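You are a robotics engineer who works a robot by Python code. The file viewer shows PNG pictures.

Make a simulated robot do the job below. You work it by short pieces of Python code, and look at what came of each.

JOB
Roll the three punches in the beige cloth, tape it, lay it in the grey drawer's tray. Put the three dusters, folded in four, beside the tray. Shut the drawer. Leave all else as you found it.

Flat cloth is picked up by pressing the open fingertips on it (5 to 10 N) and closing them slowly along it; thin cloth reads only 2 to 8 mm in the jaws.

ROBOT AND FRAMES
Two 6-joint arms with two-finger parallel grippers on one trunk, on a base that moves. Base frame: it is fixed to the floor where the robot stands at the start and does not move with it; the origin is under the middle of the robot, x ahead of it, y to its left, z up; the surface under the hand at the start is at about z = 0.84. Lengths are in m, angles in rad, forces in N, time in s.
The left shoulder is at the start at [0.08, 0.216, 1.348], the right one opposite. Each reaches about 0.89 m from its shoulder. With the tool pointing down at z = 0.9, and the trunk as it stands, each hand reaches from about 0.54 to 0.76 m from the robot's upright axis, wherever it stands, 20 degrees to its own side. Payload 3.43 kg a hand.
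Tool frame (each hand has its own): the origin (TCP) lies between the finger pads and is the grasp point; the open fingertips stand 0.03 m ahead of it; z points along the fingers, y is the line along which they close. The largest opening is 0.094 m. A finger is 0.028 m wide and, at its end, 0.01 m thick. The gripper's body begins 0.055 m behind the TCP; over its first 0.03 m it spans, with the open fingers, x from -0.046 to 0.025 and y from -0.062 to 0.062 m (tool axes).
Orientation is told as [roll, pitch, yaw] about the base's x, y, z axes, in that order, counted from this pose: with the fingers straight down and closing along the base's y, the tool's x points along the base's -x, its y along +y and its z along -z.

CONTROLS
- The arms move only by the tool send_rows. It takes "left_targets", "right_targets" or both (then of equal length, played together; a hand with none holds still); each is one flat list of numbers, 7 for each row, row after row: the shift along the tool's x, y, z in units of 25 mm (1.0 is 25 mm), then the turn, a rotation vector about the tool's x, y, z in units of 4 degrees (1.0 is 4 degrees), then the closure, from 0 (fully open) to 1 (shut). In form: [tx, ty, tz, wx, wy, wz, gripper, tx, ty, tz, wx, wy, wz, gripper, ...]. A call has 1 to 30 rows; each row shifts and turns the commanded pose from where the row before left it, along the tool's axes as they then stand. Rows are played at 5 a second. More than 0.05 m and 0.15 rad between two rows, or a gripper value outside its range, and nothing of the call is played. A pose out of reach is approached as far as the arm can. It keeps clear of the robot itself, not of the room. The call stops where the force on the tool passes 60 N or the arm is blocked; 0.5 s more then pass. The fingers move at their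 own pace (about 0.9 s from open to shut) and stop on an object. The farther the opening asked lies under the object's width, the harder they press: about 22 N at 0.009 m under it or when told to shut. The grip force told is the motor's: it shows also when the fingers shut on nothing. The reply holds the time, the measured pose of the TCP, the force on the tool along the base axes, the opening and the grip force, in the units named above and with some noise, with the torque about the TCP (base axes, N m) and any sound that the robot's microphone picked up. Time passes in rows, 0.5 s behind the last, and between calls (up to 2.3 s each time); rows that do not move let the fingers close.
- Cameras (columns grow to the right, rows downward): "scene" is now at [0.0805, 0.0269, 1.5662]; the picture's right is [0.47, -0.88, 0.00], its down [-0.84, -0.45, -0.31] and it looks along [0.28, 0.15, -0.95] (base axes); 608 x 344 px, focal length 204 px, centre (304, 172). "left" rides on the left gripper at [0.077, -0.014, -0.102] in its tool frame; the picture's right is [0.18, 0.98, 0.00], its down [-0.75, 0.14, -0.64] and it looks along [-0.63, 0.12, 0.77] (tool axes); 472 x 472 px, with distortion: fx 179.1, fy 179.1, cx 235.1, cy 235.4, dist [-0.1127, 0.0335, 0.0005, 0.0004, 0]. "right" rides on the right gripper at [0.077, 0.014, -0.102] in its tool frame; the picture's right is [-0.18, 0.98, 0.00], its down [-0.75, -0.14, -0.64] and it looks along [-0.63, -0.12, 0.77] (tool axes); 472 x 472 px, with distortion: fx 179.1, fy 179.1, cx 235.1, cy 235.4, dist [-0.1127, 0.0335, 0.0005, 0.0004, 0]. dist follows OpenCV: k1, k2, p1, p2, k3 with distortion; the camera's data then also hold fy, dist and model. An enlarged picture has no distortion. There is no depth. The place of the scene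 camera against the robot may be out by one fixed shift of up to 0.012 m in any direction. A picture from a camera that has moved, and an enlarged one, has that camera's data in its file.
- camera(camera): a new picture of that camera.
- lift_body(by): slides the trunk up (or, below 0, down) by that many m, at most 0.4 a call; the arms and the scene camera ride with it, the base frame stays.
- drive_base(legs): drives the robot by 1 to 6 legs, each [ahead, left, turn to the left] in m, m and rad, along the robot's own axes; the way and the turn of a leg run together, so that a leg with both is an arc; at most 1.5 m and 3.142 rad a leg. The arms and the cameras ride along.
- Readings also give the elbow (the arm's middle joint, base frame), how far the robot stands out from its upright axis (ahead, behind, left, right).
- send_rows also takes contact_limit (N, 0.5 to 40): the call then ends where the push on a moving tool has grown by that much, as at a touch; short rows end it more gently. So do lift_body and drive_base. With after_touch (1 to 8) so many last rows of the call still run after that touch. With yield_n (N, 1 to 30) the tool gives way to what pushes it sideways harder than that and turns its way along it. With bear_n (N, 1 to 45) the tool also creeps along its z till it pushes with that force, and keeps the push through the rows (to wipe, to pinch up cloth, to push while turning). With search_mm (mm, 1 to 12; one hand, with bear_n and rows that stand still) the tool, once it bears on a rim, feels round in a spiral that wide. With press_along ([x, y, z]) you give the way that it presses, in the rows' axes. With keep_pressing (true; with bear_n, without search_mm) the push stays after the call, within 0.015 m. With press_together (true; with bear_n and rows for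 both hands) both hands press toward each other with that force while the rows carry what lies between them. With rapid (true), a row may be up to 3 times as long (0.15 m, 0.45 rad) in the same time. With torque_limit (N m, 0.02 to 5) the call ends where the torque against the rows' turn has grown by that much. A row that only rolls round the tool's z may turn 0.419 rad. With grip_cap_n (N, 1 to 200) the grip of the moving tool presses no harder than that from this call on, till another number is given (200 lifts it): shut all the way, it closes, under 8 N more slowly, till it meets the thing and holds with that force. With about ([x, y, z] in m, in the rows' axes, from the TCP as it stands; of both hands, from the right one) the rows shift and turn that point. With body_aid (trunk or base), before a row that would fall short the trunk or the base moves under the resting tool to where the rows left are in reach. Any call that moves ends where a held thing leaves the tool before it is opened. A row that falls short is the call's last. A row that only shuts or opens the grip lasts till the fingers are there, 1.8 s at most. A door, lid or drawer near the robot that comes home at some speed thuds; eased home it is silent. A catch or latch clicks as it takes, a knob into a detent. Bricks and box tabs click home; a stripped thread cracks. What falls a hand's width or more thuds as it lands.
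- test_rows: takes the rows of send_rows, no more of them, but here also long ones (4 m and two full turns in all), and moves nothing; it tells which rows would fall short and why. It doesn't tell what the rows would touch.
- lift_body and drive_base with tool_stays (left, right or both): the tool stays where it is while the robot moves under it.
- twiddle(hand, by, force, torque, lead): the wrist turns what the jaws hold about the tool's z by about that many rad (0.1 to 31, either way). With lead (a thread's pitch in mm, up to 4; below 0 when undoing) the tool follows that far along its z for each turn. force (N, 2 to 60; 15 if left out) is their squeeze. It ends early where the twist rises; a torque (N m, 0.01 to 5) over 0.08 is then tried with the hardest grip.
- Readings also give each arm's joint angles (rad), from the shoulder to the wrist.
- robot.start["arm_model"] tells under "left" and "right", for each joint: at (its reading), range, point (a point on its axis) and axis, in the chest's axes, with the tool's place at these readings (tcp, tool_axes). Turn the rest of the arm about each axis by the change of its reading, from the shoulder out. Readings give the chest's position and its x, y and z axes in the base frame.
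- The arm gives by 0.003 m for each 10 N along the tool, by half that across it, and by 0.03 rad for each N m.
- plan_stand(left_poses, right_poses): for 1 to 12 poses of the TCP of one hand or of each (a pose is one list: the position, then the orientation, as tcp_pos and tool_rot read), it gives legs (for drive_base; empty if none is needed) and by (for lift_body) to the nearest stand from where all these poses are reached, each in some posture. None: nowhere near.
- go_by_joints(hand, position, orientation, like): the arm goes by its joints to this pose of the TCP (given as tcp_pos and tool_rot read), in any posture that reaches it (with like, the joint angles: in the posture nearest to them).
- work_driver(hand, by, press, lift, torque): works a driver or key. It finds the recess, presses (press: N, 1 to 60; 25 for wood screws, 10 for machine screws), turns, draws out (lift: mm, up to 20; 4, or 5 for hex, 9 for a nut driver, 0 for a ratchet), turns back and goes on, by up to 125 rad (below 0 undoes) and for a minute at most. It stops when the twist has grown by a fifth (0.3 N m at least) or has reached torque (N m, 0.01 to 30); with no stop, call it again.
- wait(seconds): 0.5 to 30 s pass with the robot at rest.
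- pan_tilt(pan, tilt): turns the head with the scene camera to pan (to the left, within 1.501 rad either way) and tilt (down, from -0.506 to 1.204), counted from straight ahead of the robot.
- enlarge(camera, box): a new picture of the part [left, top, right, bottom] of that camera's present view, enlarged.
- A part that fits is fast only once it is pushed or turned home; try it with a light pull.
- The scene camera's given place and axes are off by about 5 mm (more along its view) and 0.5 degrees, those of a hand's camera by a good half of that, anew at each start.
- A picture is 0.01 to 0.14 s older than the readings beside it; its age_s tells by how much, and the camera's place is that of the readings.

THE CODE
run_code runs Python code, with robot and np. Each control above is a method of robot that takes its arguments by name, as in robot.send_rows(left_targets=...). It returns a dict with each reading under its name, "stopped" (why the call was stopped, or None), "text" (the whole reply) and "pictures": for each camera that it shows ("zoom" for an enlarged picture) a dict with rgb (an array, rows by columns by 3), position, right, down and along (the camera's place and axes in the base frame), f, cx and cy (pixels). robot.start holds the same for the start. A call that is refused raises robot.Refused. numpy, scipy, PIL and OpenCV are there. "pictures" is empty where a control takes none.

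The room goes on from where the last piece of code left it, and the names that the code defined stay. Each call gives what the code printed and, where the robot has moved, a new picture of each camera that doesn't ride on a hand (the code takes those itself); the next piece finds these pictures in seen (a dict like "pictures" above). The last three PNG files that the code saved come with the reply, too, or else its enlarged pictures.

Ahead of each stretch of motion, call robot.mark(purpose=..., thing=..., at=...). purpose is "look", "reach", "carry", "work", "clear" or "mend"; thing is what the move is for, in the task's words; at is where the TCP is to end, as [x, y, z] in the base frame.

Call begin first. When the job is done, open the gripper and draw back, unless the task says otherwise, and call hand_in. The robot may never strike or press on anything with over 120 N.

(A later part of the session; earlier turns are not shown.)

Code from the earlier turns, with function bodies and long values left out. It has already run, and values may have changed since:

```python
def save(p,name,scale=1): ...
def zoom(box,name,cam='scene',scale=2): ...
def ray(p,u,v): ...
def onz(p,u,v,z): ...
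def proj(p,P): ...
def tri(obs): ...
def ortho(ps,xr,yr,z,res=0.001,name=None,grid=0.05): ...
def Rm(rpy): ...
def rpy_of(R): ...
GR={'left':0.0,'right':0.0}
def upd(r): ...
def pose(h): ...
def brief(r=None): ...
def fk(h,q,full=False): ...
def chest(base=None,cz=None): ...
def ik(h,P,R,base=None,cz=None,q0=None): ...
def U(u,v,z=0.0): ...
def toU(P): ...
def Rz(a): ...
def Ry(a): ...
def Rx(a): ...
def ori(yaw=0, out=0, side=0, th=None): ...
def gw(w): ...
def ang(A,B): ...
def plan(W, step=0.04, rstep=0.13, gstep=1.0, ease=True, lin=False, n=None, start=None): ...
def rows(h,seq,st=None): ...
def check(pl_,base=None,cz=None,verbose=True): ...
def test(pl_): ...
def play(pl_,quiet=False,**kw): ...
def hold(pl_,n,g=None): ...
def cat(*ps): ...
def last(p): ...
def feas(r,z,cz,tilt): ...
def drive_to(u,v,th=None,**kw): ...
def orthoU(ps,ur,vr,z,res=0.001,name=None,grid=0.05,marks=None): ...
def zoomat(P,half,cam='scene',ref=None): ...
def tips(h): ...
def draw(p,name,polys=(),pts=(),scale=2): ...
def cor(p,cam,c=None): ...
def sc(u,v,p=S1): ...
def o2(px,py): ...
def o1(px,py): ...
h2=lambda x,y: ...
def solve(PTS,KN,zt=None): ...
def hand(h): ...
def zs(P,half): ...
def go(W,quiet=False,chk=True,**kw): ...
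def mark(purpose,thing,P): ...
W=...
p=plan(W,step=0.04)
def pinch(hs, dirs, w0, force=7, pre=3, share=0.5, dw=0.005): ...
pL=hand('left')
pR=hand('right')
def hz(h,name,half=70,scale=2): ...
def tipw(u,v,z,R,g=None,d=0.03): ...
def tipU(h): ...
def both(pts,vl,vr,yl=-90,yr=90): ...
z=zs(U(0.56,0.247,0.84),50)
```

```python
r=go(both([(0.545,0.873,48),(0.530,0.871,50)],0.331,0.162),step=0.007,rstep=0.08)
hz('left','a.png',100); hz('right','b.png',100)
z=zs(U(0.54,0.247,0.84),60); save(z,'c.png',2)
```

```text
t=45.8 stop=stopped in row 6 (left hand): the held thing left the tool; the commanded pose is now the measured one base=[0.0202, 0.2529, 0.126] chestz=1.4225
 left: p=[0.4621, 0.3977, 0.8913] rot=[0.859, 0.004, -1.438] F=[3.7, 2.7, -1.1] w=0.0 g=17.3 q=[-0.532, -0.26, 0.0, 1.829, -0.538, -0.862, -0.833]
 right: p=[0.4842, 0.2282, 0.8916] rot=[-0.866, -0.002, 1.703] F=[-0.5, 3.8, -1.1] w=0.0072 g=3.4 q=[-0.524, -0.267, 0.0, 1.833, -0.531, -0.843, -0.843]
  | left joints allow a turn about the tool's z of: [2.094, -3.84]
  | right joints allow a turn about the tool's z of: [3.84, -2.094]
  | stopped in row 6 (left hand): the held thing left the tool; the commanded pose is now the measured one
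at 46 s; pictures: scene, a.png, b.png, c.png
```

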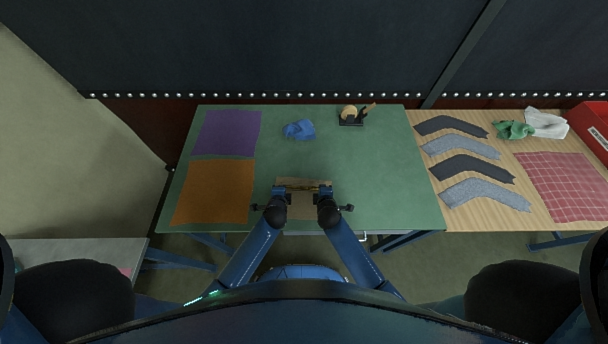

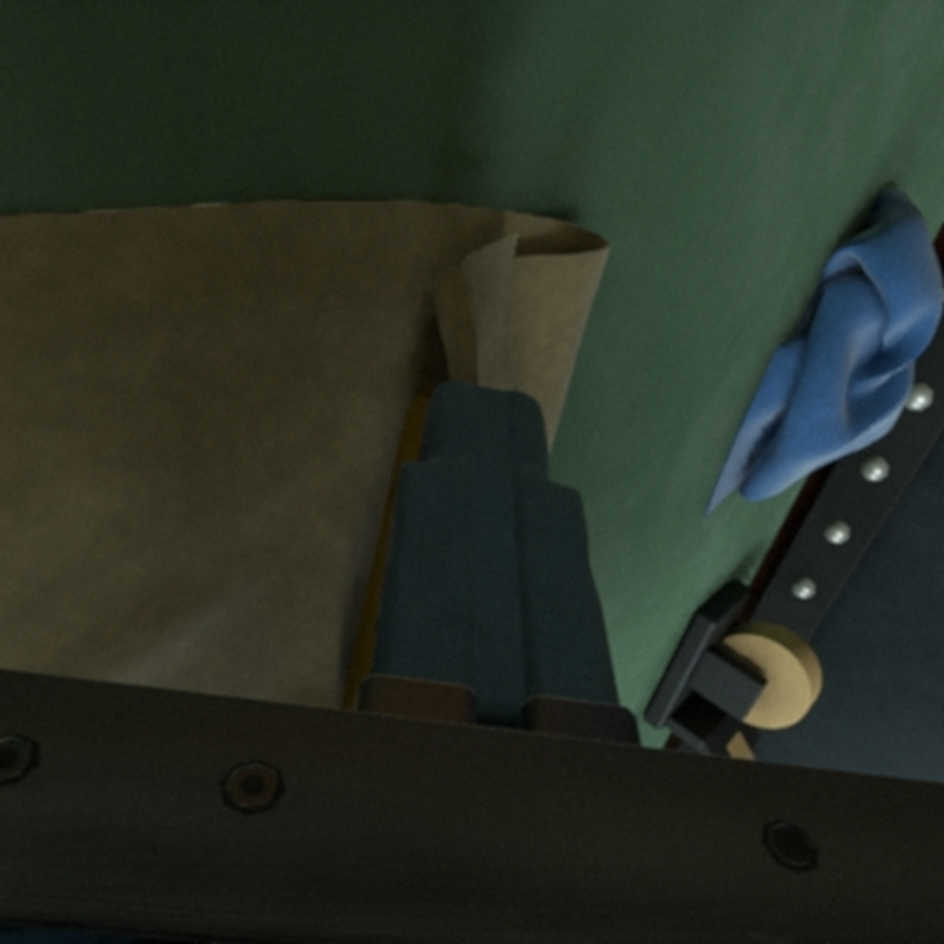

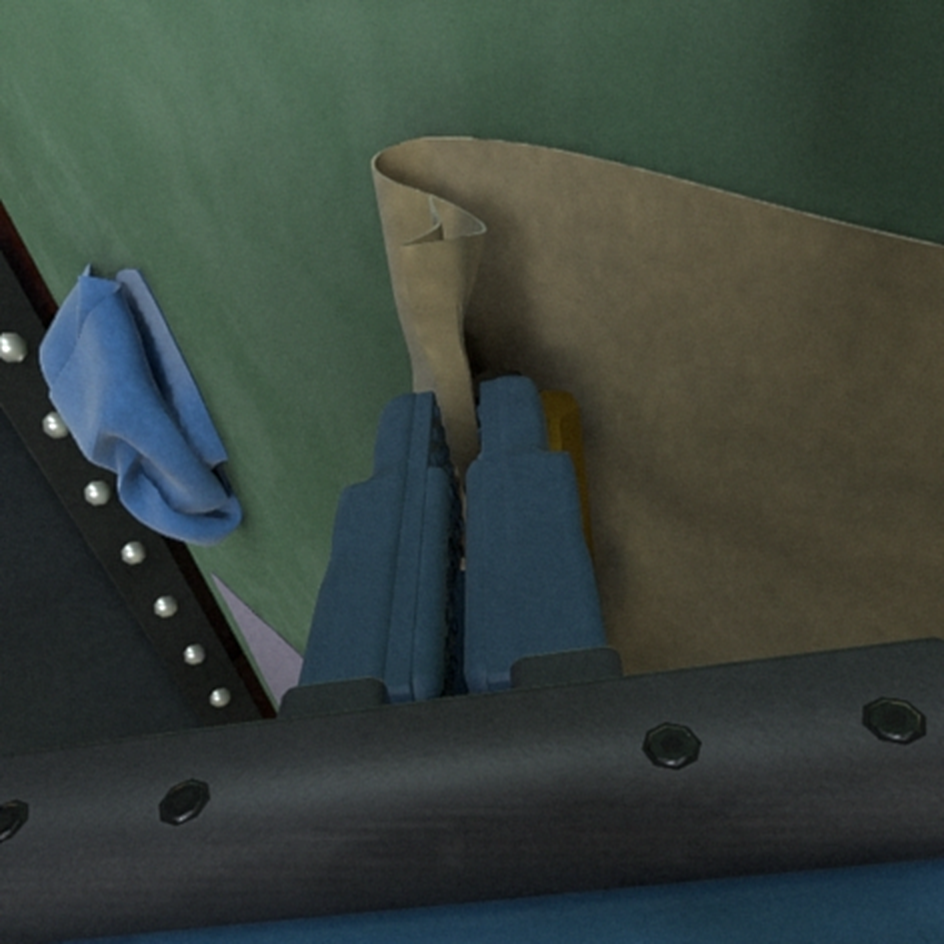

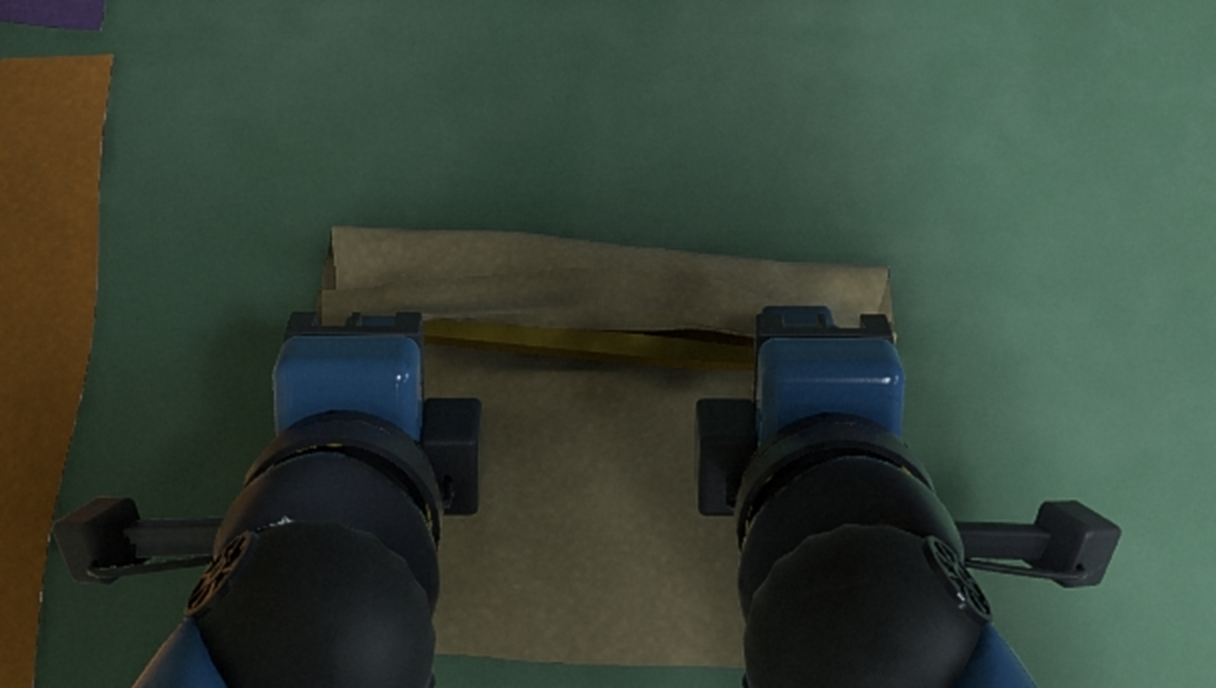

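```python
mark('clear','beige cloth',U(0.52,0.12,0.95))
W={'right':[tipw(0.532,0.162,0.870,ori(90,50),gw(0.016)),tipw(0.527,0.162,0.874,ori(90,50),gw(0.022)),tipw(0.505,0.155,0.892,ori(90,45),None),tipw(0.53,0.10,0.915,ori(90,15),gw(0.08))],
   'left':[tipw(0.533,0.331,0.872,ori(-90,49),None),tipw(0.527,0.332,0.877,ori(-90,49),None),tipw(0.515,0.345,0.895,ori(-90,42),0.9),tipw(0.54,0.41,0.92,ori(-90,12),gw(0.05))]}
p=plan(W,step=0.02,gstep=0.15); check(p); r=play(p)
hz('left','a.png',130); hz('right','b.png',130)
z=zs(U(0.52,0.247,0.84),60); save(z,'c.png',2)
```

```text
right 9 rows; worst 0.0 qmin [-0.56 -0.32  0.    1.82 -0.56 -1.69 -1.38] qmax [-0.21 -0.01  0.    2.06 -0.05 -0.84 -0.81] elbow zmin 1.059
left 9 rows; worst 0.0 qmin [-0.54 -0.29  0.    1.84 -0.54 -1.76 -1.43] qmax [-0.14  0.04  0.    2.05 -0.03 -0.86 -0.83] elbow zmin 1.058
t=49.0 stop=None base=[0.0203, 0.2529, 0.126] chestz=1.4225
 left: p=[0.4751, 0.4786, 0.9491] rot=[0.211, -0.005, -1.435] F=[0.0, 0.9, -1.6] w=0.05 g=0.1 q=[-0.143, 0.052, 0.0, 1.911, -0.026, -1.754, -1.429]
 right: p=[0.5042, 0.1693, 0.9442] rot=[-0.26, 0.0, 1.703] F=[-0.9, -1.3, -1.0] w=0.0796 g=0.0 q=[-0.199, -0.002, 0.0, 1.95, -0.051, -1.691, -1.388]
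  | left joints allow a turn about the tool's z of: [1.571, -4.363]
  | right joints allow a turn about the tool's z of: [4.363, -1.571]
at 49 s; pictures: scene, a.png, b.png, c.png
```

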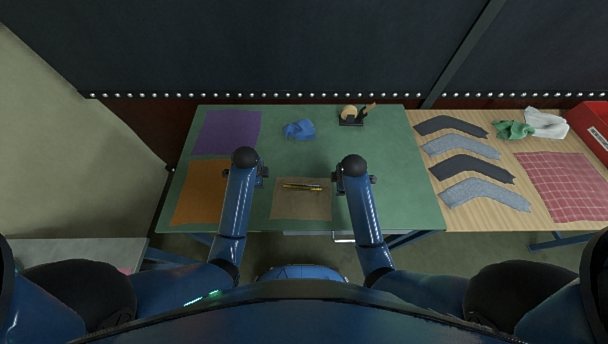

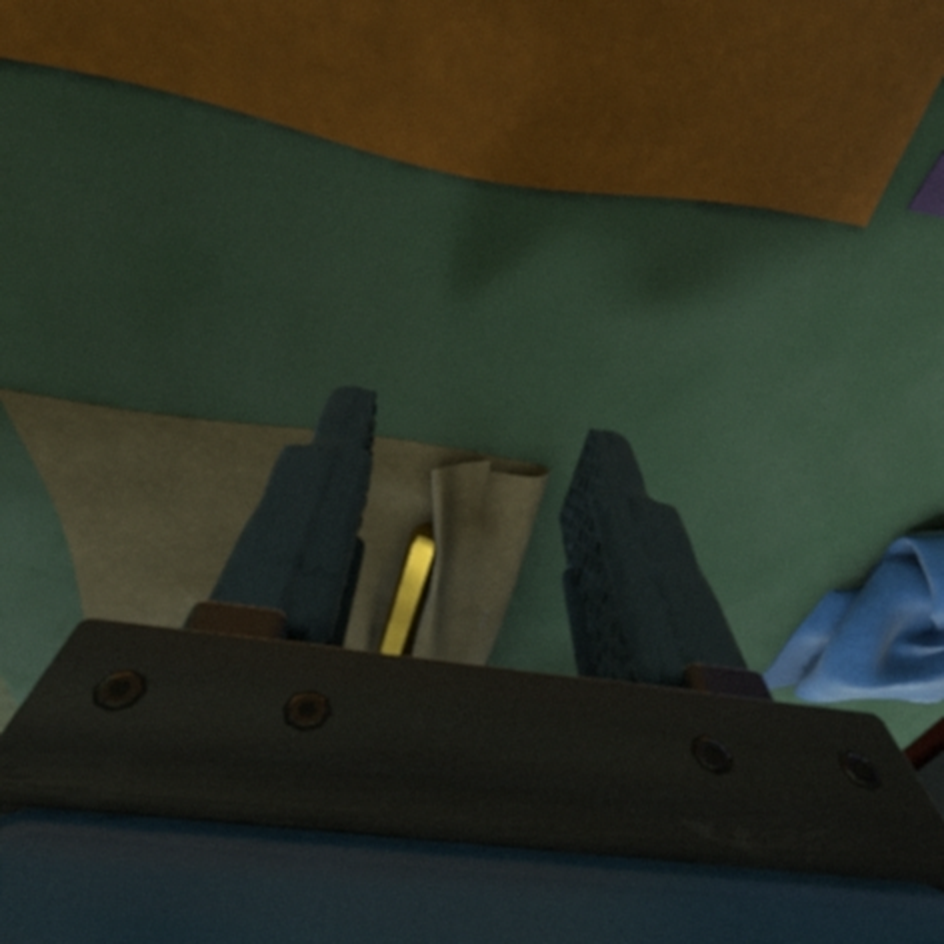

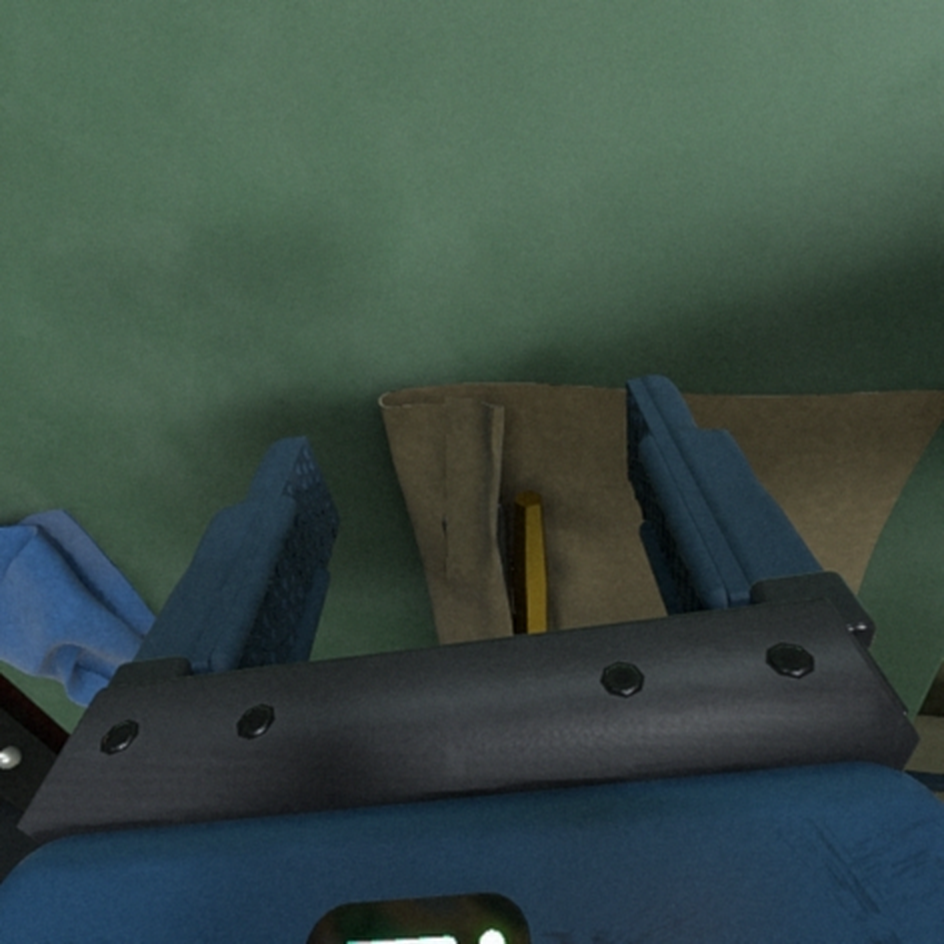

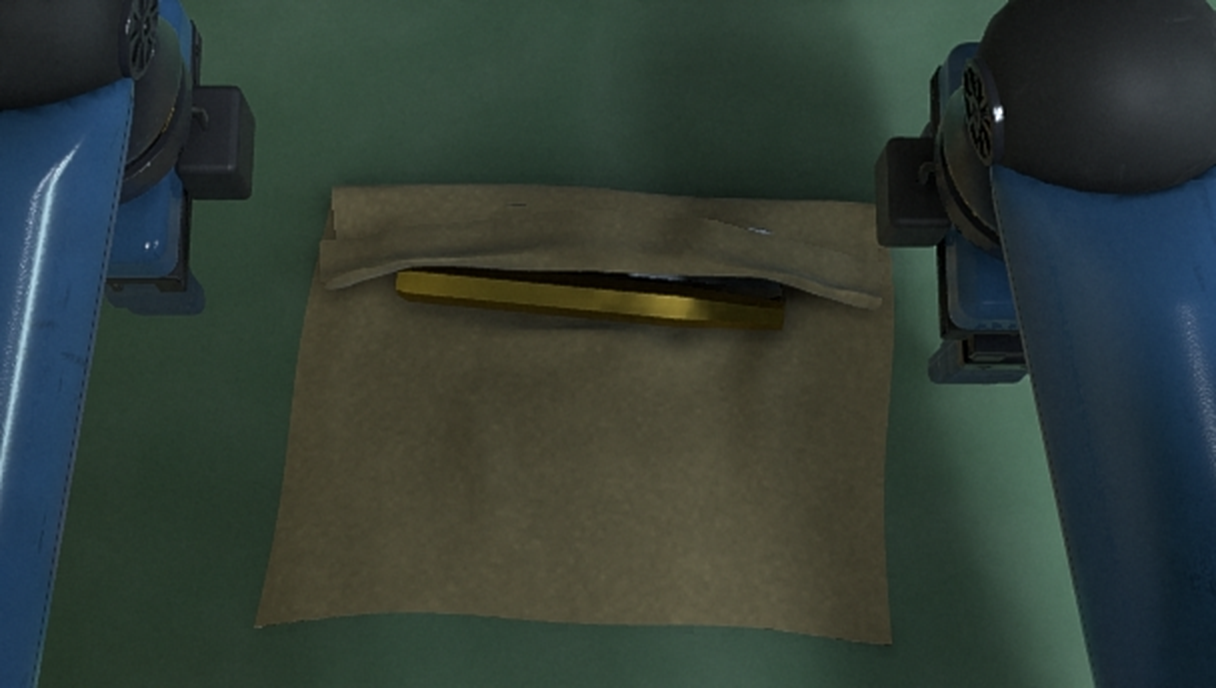

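```python
z=zs(U(0.55,0.247,0.85),40); save(z,'a.png',2)
z2_=zs(U(0.52,0.247,0.84),60)
_=orthoU([z2_,z],(0.36,0.64),(0.08,0.42),0.85,res=0.0003,name='b.png',grid=0.02)
```

```text
at 49 s; pictures: a.png, b.png
```

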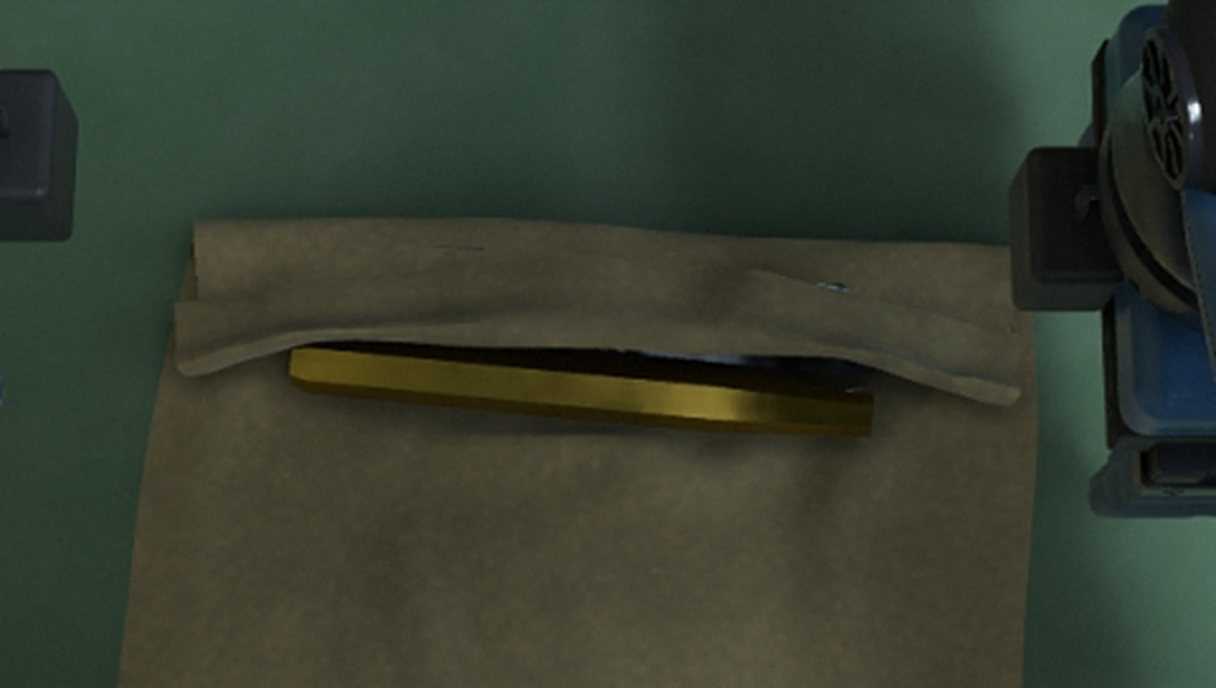

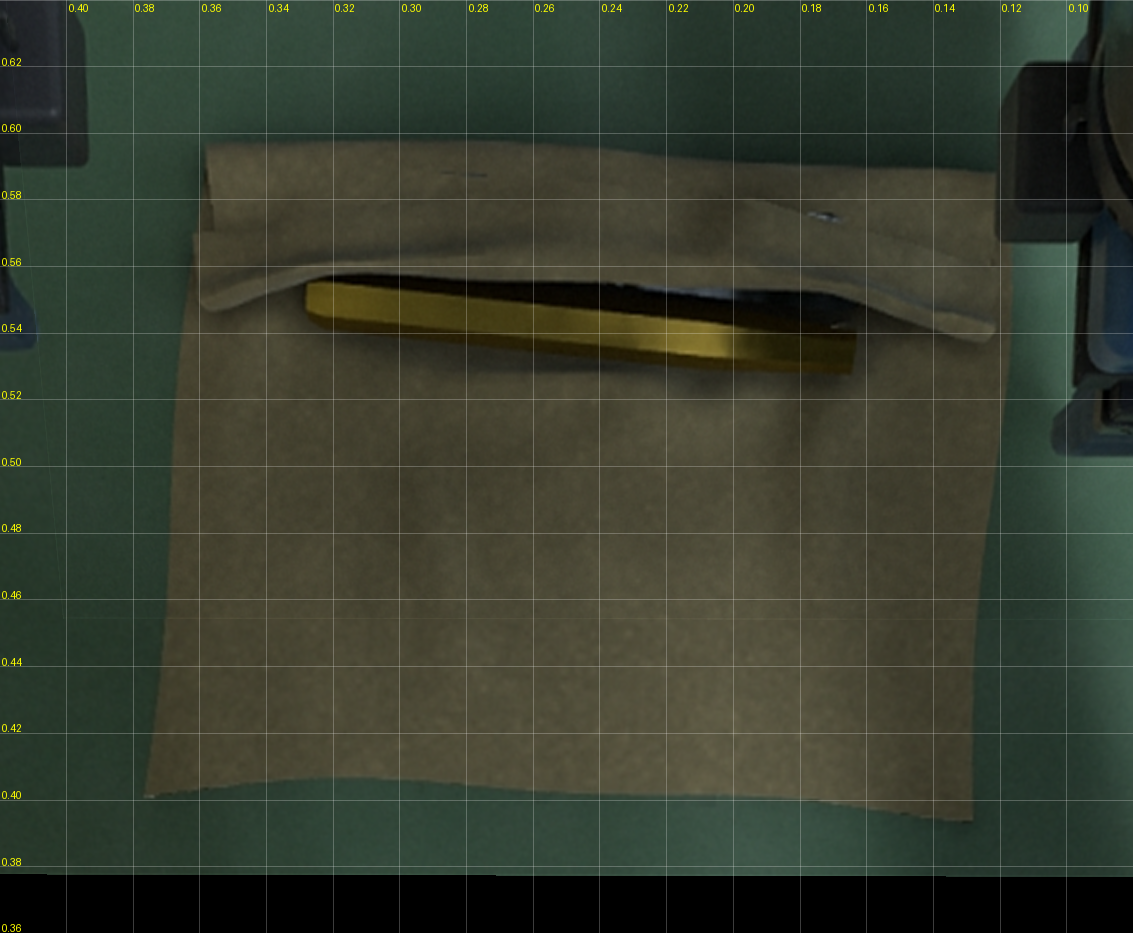

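```python
mark('reach','bundle of punches in cloth',U(0.563,0.228,0.873))
W={'right':[tipw(0.556,0.20,0.895,ori(88,2),gw(0.08)),tipw(0.563,0.228,0.868,ori(87,0),None),tipw(0.563,0.228,0.8435,ori(87,0),None)]}
r=go(W,step=0.025,quiet=True)
P,R=pose('right')
r=play({'right':[(P,R,gw(w)) for w in(0.07,0.062,0.055,0.048,0.04,0.0,0.0)]})
hz('right','b.png',130)
z=zs(U(0.55,0.27,0.84),50); save(z,'c.png',2)
```

```text
t=53.5 stop=None base=[0.0202, 0.2529, 0.126] chestz=1.4225
 left: p=[0.4749, 0.4786, 0.9491] rot=[0.211, -0.005, -1.435] F=[0.3, 0.8, -1.7] w=0.05 g=0.0 q=[-0.143, 0.052, 0.0, 1.911, -0.026, -1.754, -1.429]
 right: p=[0.5267, 0.3019, 0.8731] rot=[0.002, 0.002, 1.653] F=[-2.1, -0.6, 0.4] w=0.0504 g=21.0 q=[-0.428, 0.337, 0.0, 1.304, 0.0, -1.644, -1.094]
  | right joints allow a turn about the tool's z of: [4.014, -1.92]
at 54 s; pictures: scene, b.png, c.png
```

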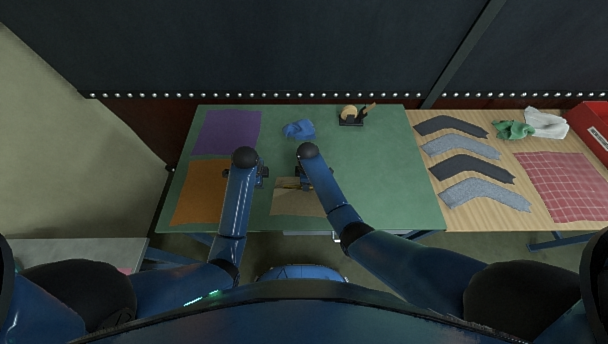

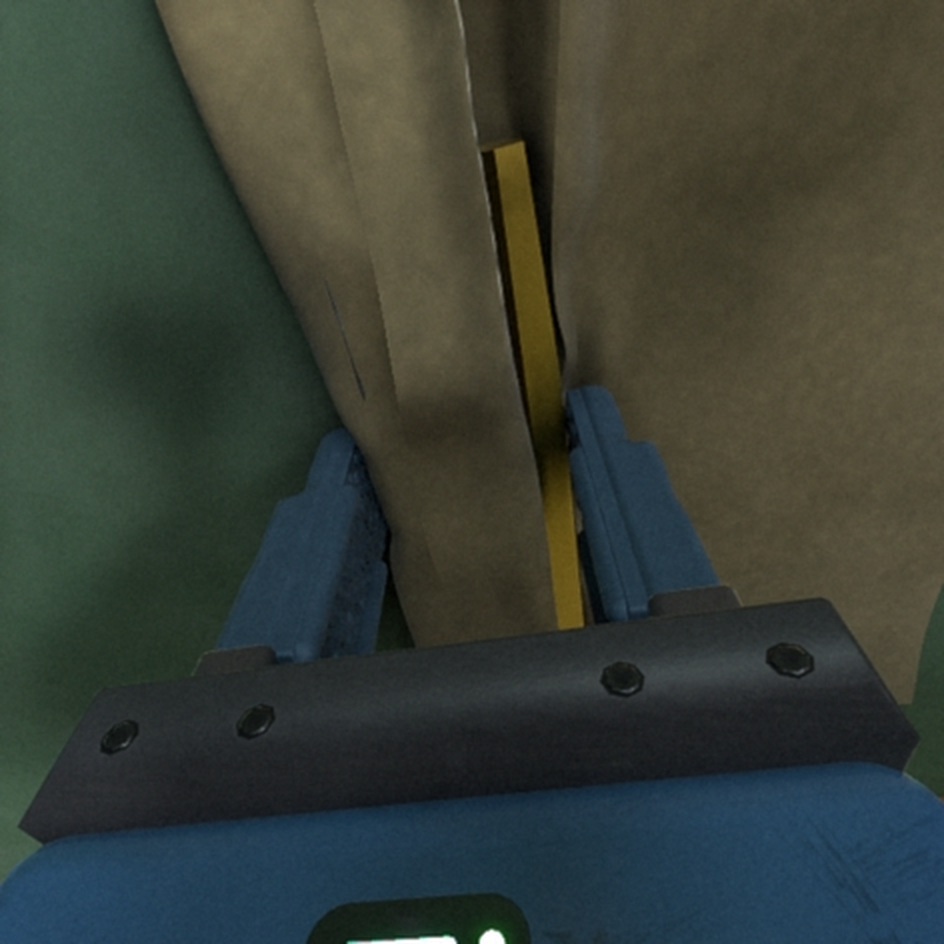

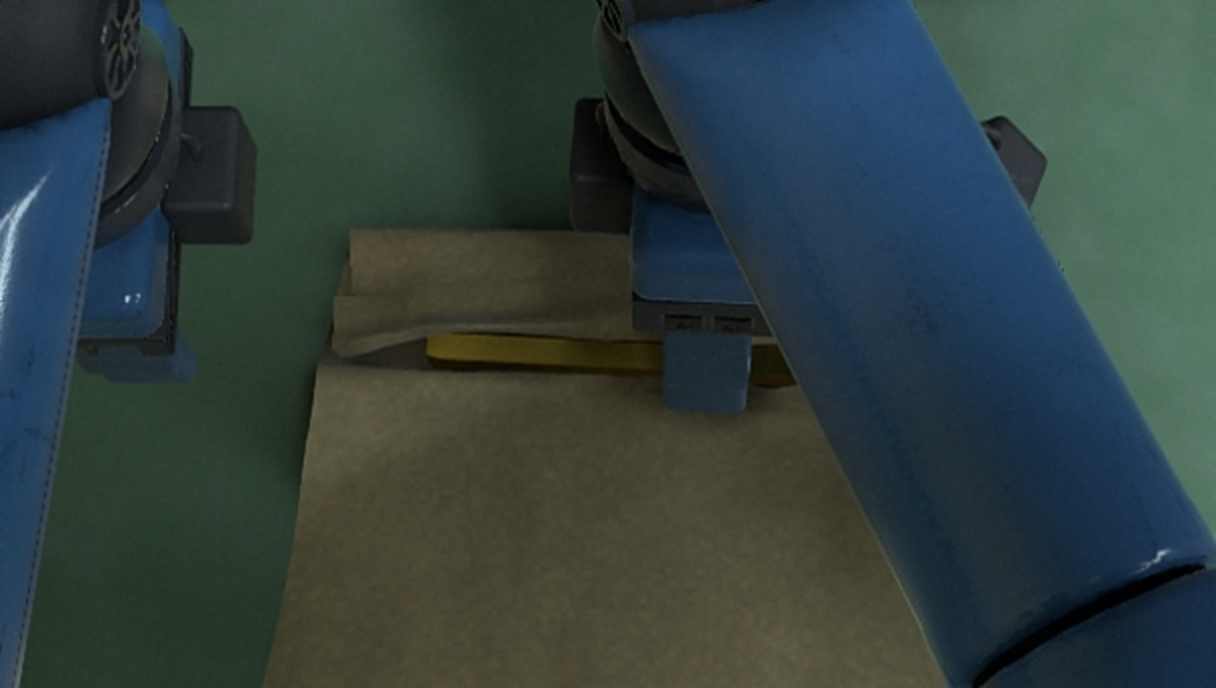

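```python
P,R=pose('right')
r=play({'right':[(P,R,gw(0.066))]},quiet=True)
mark('reach','beige cloth near edge',U(0.415,0.165,0.872))
W={'right':[tipw(0.562,0.228,0.878,ori(87,0),None),tipw(0.49,0.185,0.885,ori(88,2),gw(0.027)),tipw(0.415,0.165,0.858,ori(88,0),None)],
   'left':[tipw(0.51,0.39,0.91,ori(-90,8),None),tipw(0.46,0.355,0.885,ori(-91,3),gw(0.027)),tipw(0.42,0.335,0.858,ori(-92,0),None)]}
p=plan(W,step=0.03); check(p); r=play(p)
zl_=hz('left','a.png',130); zr_=hz('right','b.png',130)
_=orthoU([zl_],(0.36,0.50),(0.28,0.42),0.841,res=0.0003,name='a.png',grid=0.01)
_=orthoU([zr_],(0.36,0.50),(0.08,0.22),0.841,res=0.0003,name='b.png',grid=0.01)
z=zs(U(0.52,0.247,0.84),60); save(z,'c.png',2)
```

```text
right 8 rows; worst 0.0 qmin [-0.45 -0.12  0.    1.37 -0.01 -1.84 -1.13] qmax [-0.42  0.34  0.    1.91  0.   -1.7  -1.09] elbow zmin 1.058
left 8 rows; worst 0.0 qmin [-0.41 -0.12  0.    1.91 -0.03 -1.83 -1.41] qmax [-0.16  0.03  0.    1.95  0.   -1.78 -1.18] elbow zmin 1.058
t=56.9 stop=None base=[0.0203, 0.2529, 0.126] chestz=1.4225
 left: p=[0.3693, 0.3881, 0.8885] rot=[0.002, 0.002, -1.473] F=[1.6, 2.7, 0.2] w=0.0272 g=0.1 q=[-0.424, -0.115, 0.0, 1.911, -0.003, -1.796, -1.178]
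 right: p=[0.3889, 0.2186, 0.8877] rot=[-0.005, -0.005, 1.674] F=[-0.9, 0.5, 1.0] w=0.0268 g=0.0 q=[-0.435, -0.12, 0.0, 1.915, 0.002, -1.787, -1.108]
  | left joints allow a turn about the tool's z of: [1.745, -4.189]
  | right joints allow a turn about the tool's z of: [4.014, -1.745]
at 57 s; pictures: scene, a.png, b.png, c.png
```

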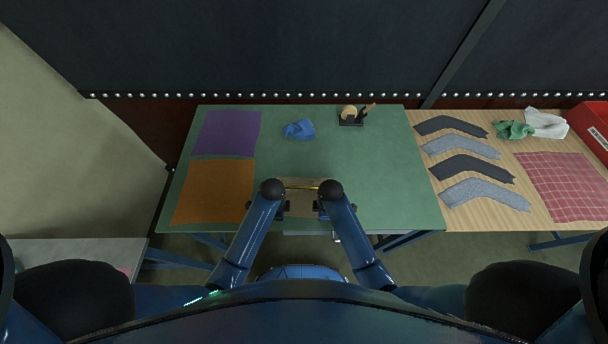

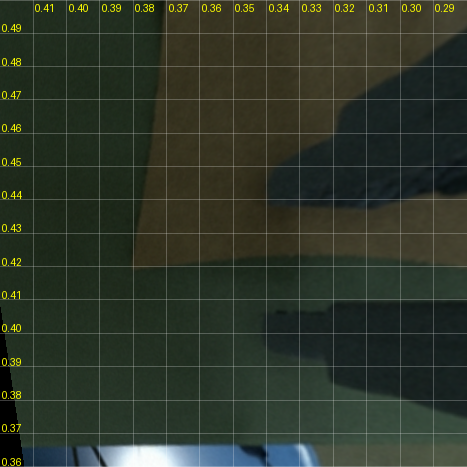

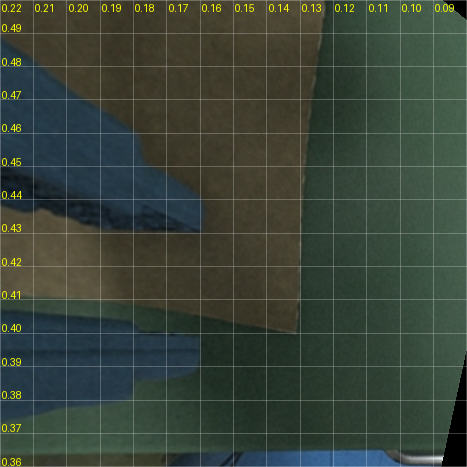

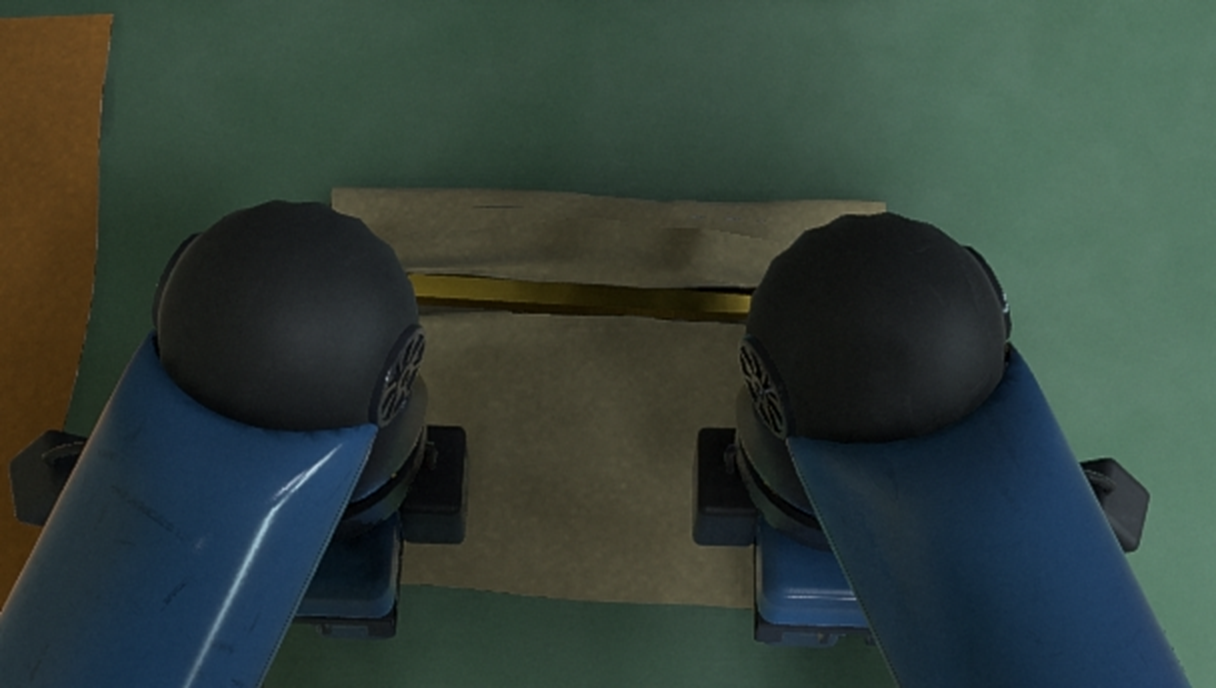

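```python
r=go({'right':[(U(0.4175,0.165,0.872),ori(85),None)],'left':[(U(0.435,0.335,0.872),ori(-91),None)]},step=0.01,quiet=True)
mark('work','beige cloth near edge',U(0.43,0.165,0.87))
r=pinch(['left','right'],[U(1,0),U(1,-0.08)],0.027,pre=2)
hz('left','a.png'); hz('right','b.png')
```

```text
t=60.3 stop=None base=[0.0202, 0.2529, 0.126] chestz=1.4226
 left: p=[0.3976, 0.3912, 0.8713] rot=[-0.004, 0.002, -1.452] F=[-0.7, 0.9, 6.7] w=0.0028 g=4.5 q=[-0.389, -0.04, 0.0, 1.78, 0.0, -1.744, -1.192]
 right: p=[0.4028, 0.2209, 0.871] rot=[-0.002, 0.002, 1.616] F=[-6.4, -2.6, 9.5] w=0.0044 g=5.6 q=[-0.419, -0.082, 0.0, 1.824, -0.002, -1.74, -1.068]
  | left joints allow a turn about the tool's z of: [1.745, -4.189]
  | right joints allow a turn about the tool's z of: [4.014, -1.92]
at 60 s; pictures: scene, a.png, b.png
```

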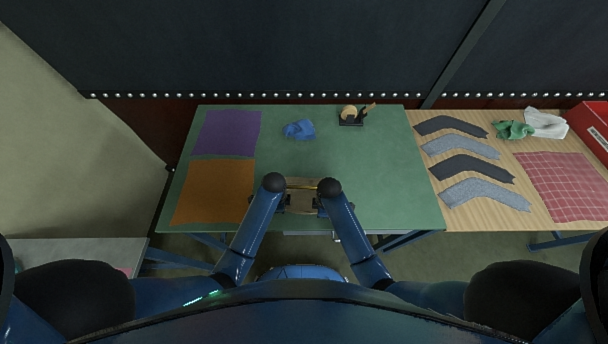

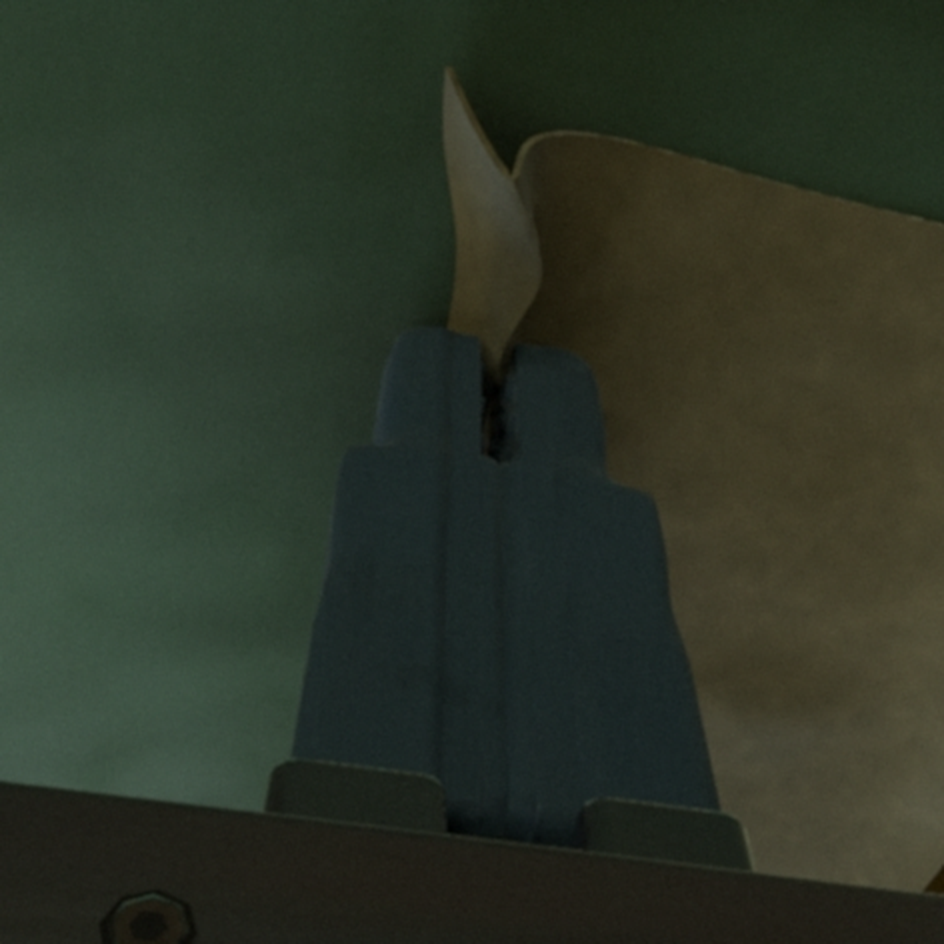

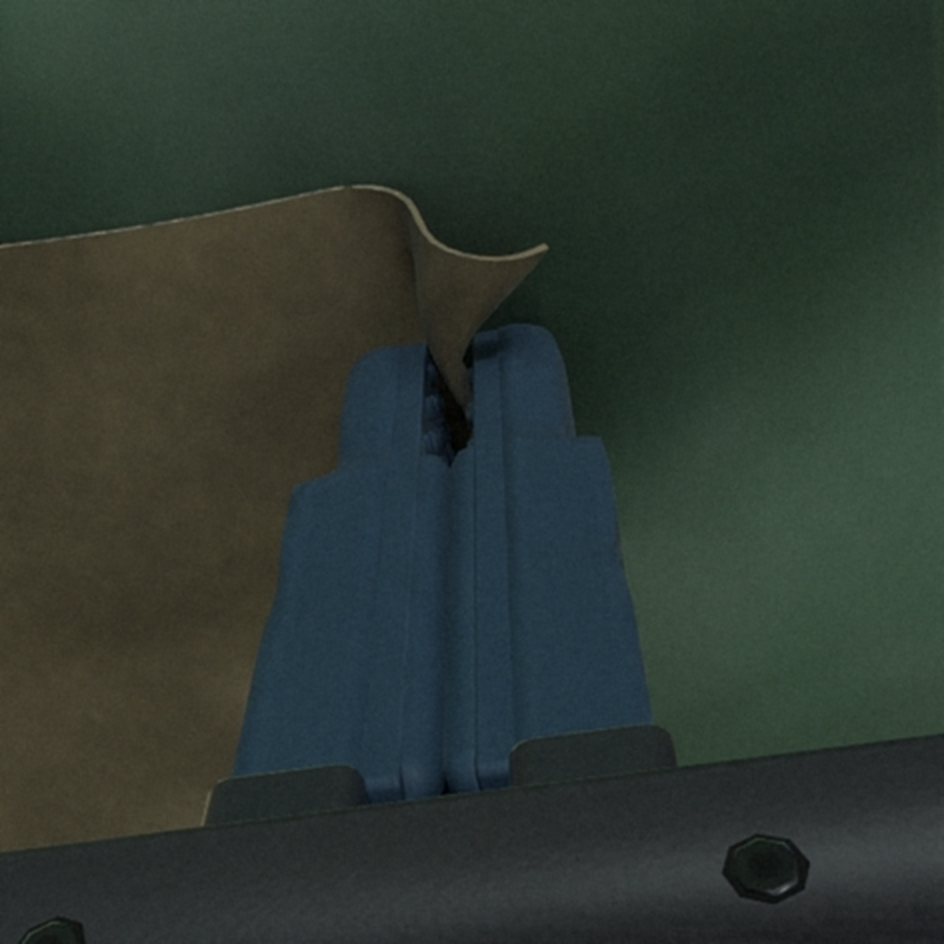

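```python
print(tipU('left'),tipU('right'))
mark('work','beige cloth round the punches',U(0.625,0.165,0.895))
W={'left':[tipw(u,0.335+dv,z,ori(-92,t)) for u,z,t,dv in((0.452,0.868,5,0),(0.485,0.908,7,-.002),(0.54,0.922,0,-.003),(0.592,0.902,-12,-.003),(0.617,0.870,-18,-.003))],
   'right':[tipw(u,0.165+dv,z,ori(87,t)) for u,z,t,dv in((0.437,0.868,5,0),(0.474,0.91,7,0),(0.534,0.925,0,-.002),(0.59,0.903,-12,-.003),(0.617,0.870,-18,-.003))]}
p=plan(W,step=0.02,rstep=0.08); check(p); r=play(p)
hz('left','a.png',100); hz('right','b.png',100)
z=zs(U(0.57,0.247,0.84),50); save(z,'c.png',2)
```

```text
[0.44651509 0.33418943 0.8413003 ] [0.42892043 0.16461199 0.84100012]
left 14 rows; worst 0.0 qmin [-0.4  -0.09  0.    0.78 -0.04 -1.96 -1.37] qmax [-0.22  0.68  0.    1.95  0.07 -1.75 -1.2 ] elbow zmin 1.059
right 14 rows; worst 0.0 qmin [-0.45 -0.11  0.    0.74 -0.05 -1.97 -1.29] qmax [-0.24  0.7   0.    1.97  0.07 -1.74 -1.07] elbow zmin 1.058
t=63.5 stop=None base=[0.0203, 0.2529, 0.126] chestz=1.4225
 left: p=[0.5763, 0.414, 0.8953] rot=[-0.314, -0.01, -1.466] F=[0.8, 1.5, -0.2] w=0.0024 g=2.7 q=[-0.227, 0.703, 0.0, 0.731, 0.073, -1.74, -1.368]
 right: p=[0.6002, 0.2448, 0.8948] rot=[0.312, 0.014, 1.662] F=[-1.4, -2.2, 0.9] w=0.002 g=22.4 q=[-0.23, 0.714, 0.0, 0.71, 0.07, -1.73, -1.3]
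  | left joints allow a turn about the tool's z of: [1.571, -4.363]
  | right joints allow a turn about the tool's z of: [4.189, -1.571]
at 64 s; pictures: scene, a.png, b.png, c.png
```

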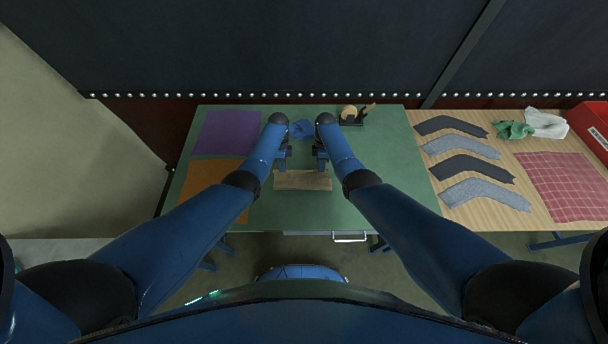

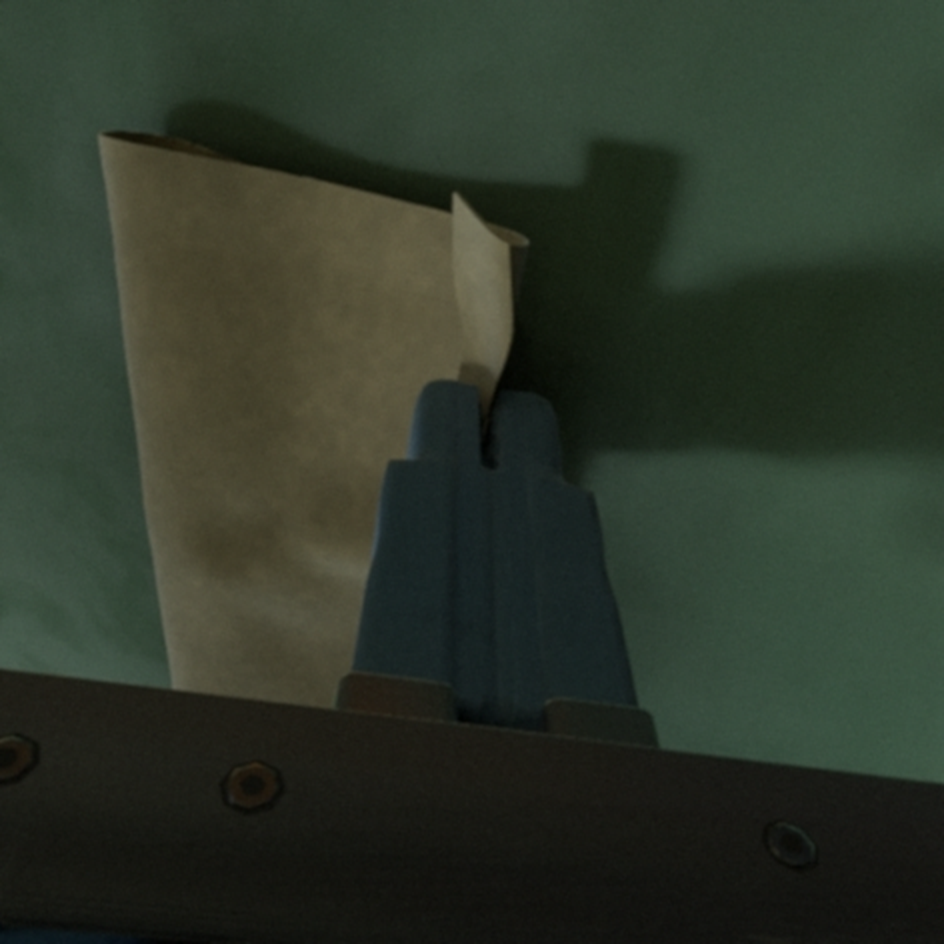

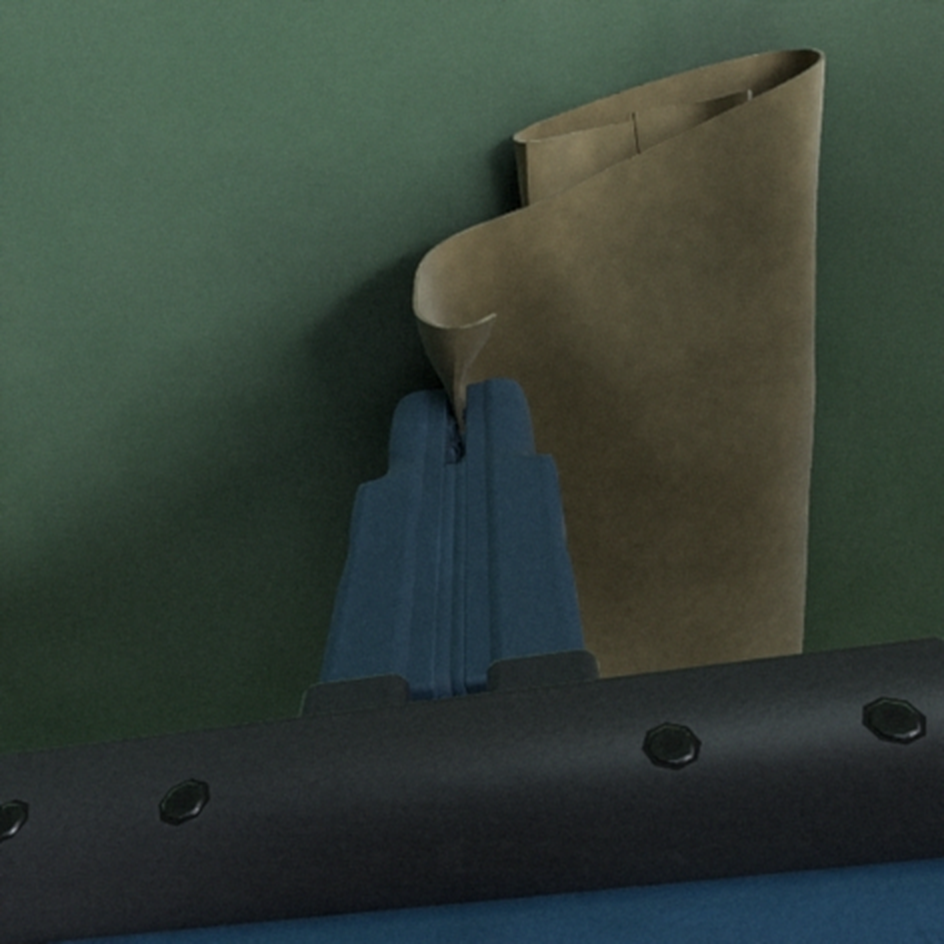

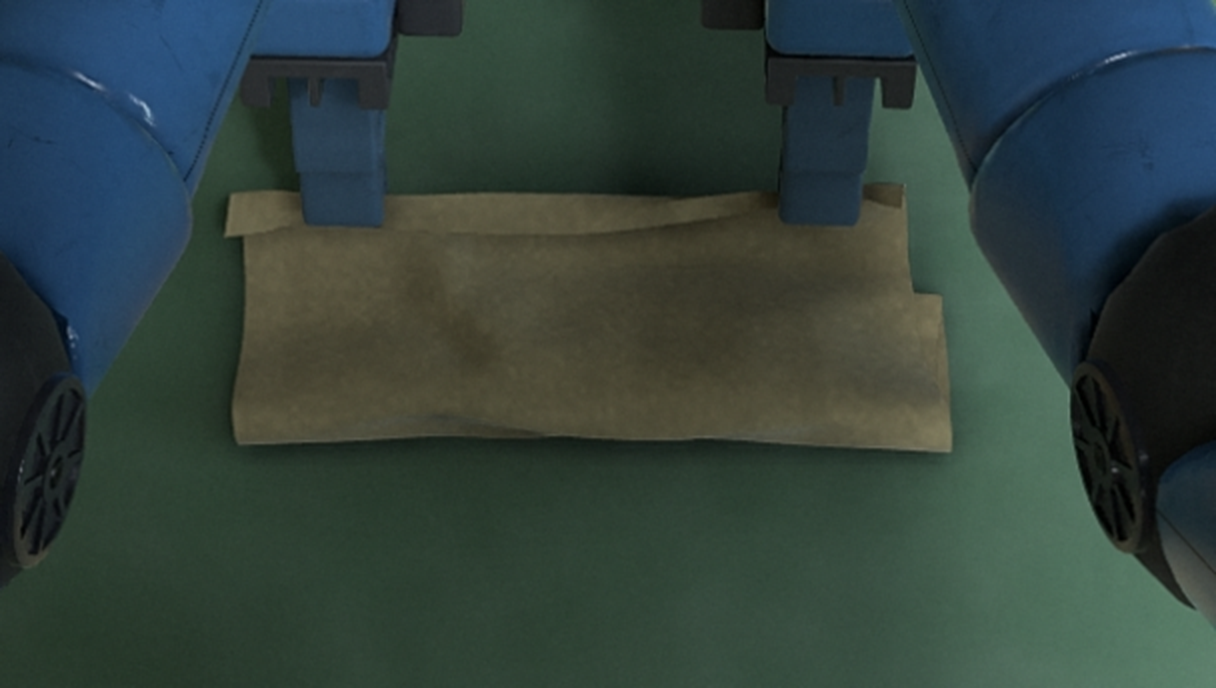

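```python
for a in((240,443),(420,437),(600,437),(800,441),(950,450)):
    print(toU(onz(z,*h2(*a),0.846)).round(4))
for a in((230,193),(600,195),(905,185)): print(toU(onz(z,*h2(*a),0.864)).round(4))
print(tipU('left'),tipU('right'))
```

```text
[0.532  0.3675 0.846 ]
[0.5342 0.3042 0.846 ]
[0.5342 0.2407 0.846 ]
[0.5326 0.1702 0.846 ]
[0.5291 0.1174 0.846 ]
[0.6235 0.3753 0.864 ]
[0.6227 0.2406 0.864 ]
[0.6269 0.1291 0.864 ]
[0.61750647 0.33266338 0.86676826] [0.61846914 0.1617954  0.86625115]
at 64 s; pictures: none, as the robot has not moved
```

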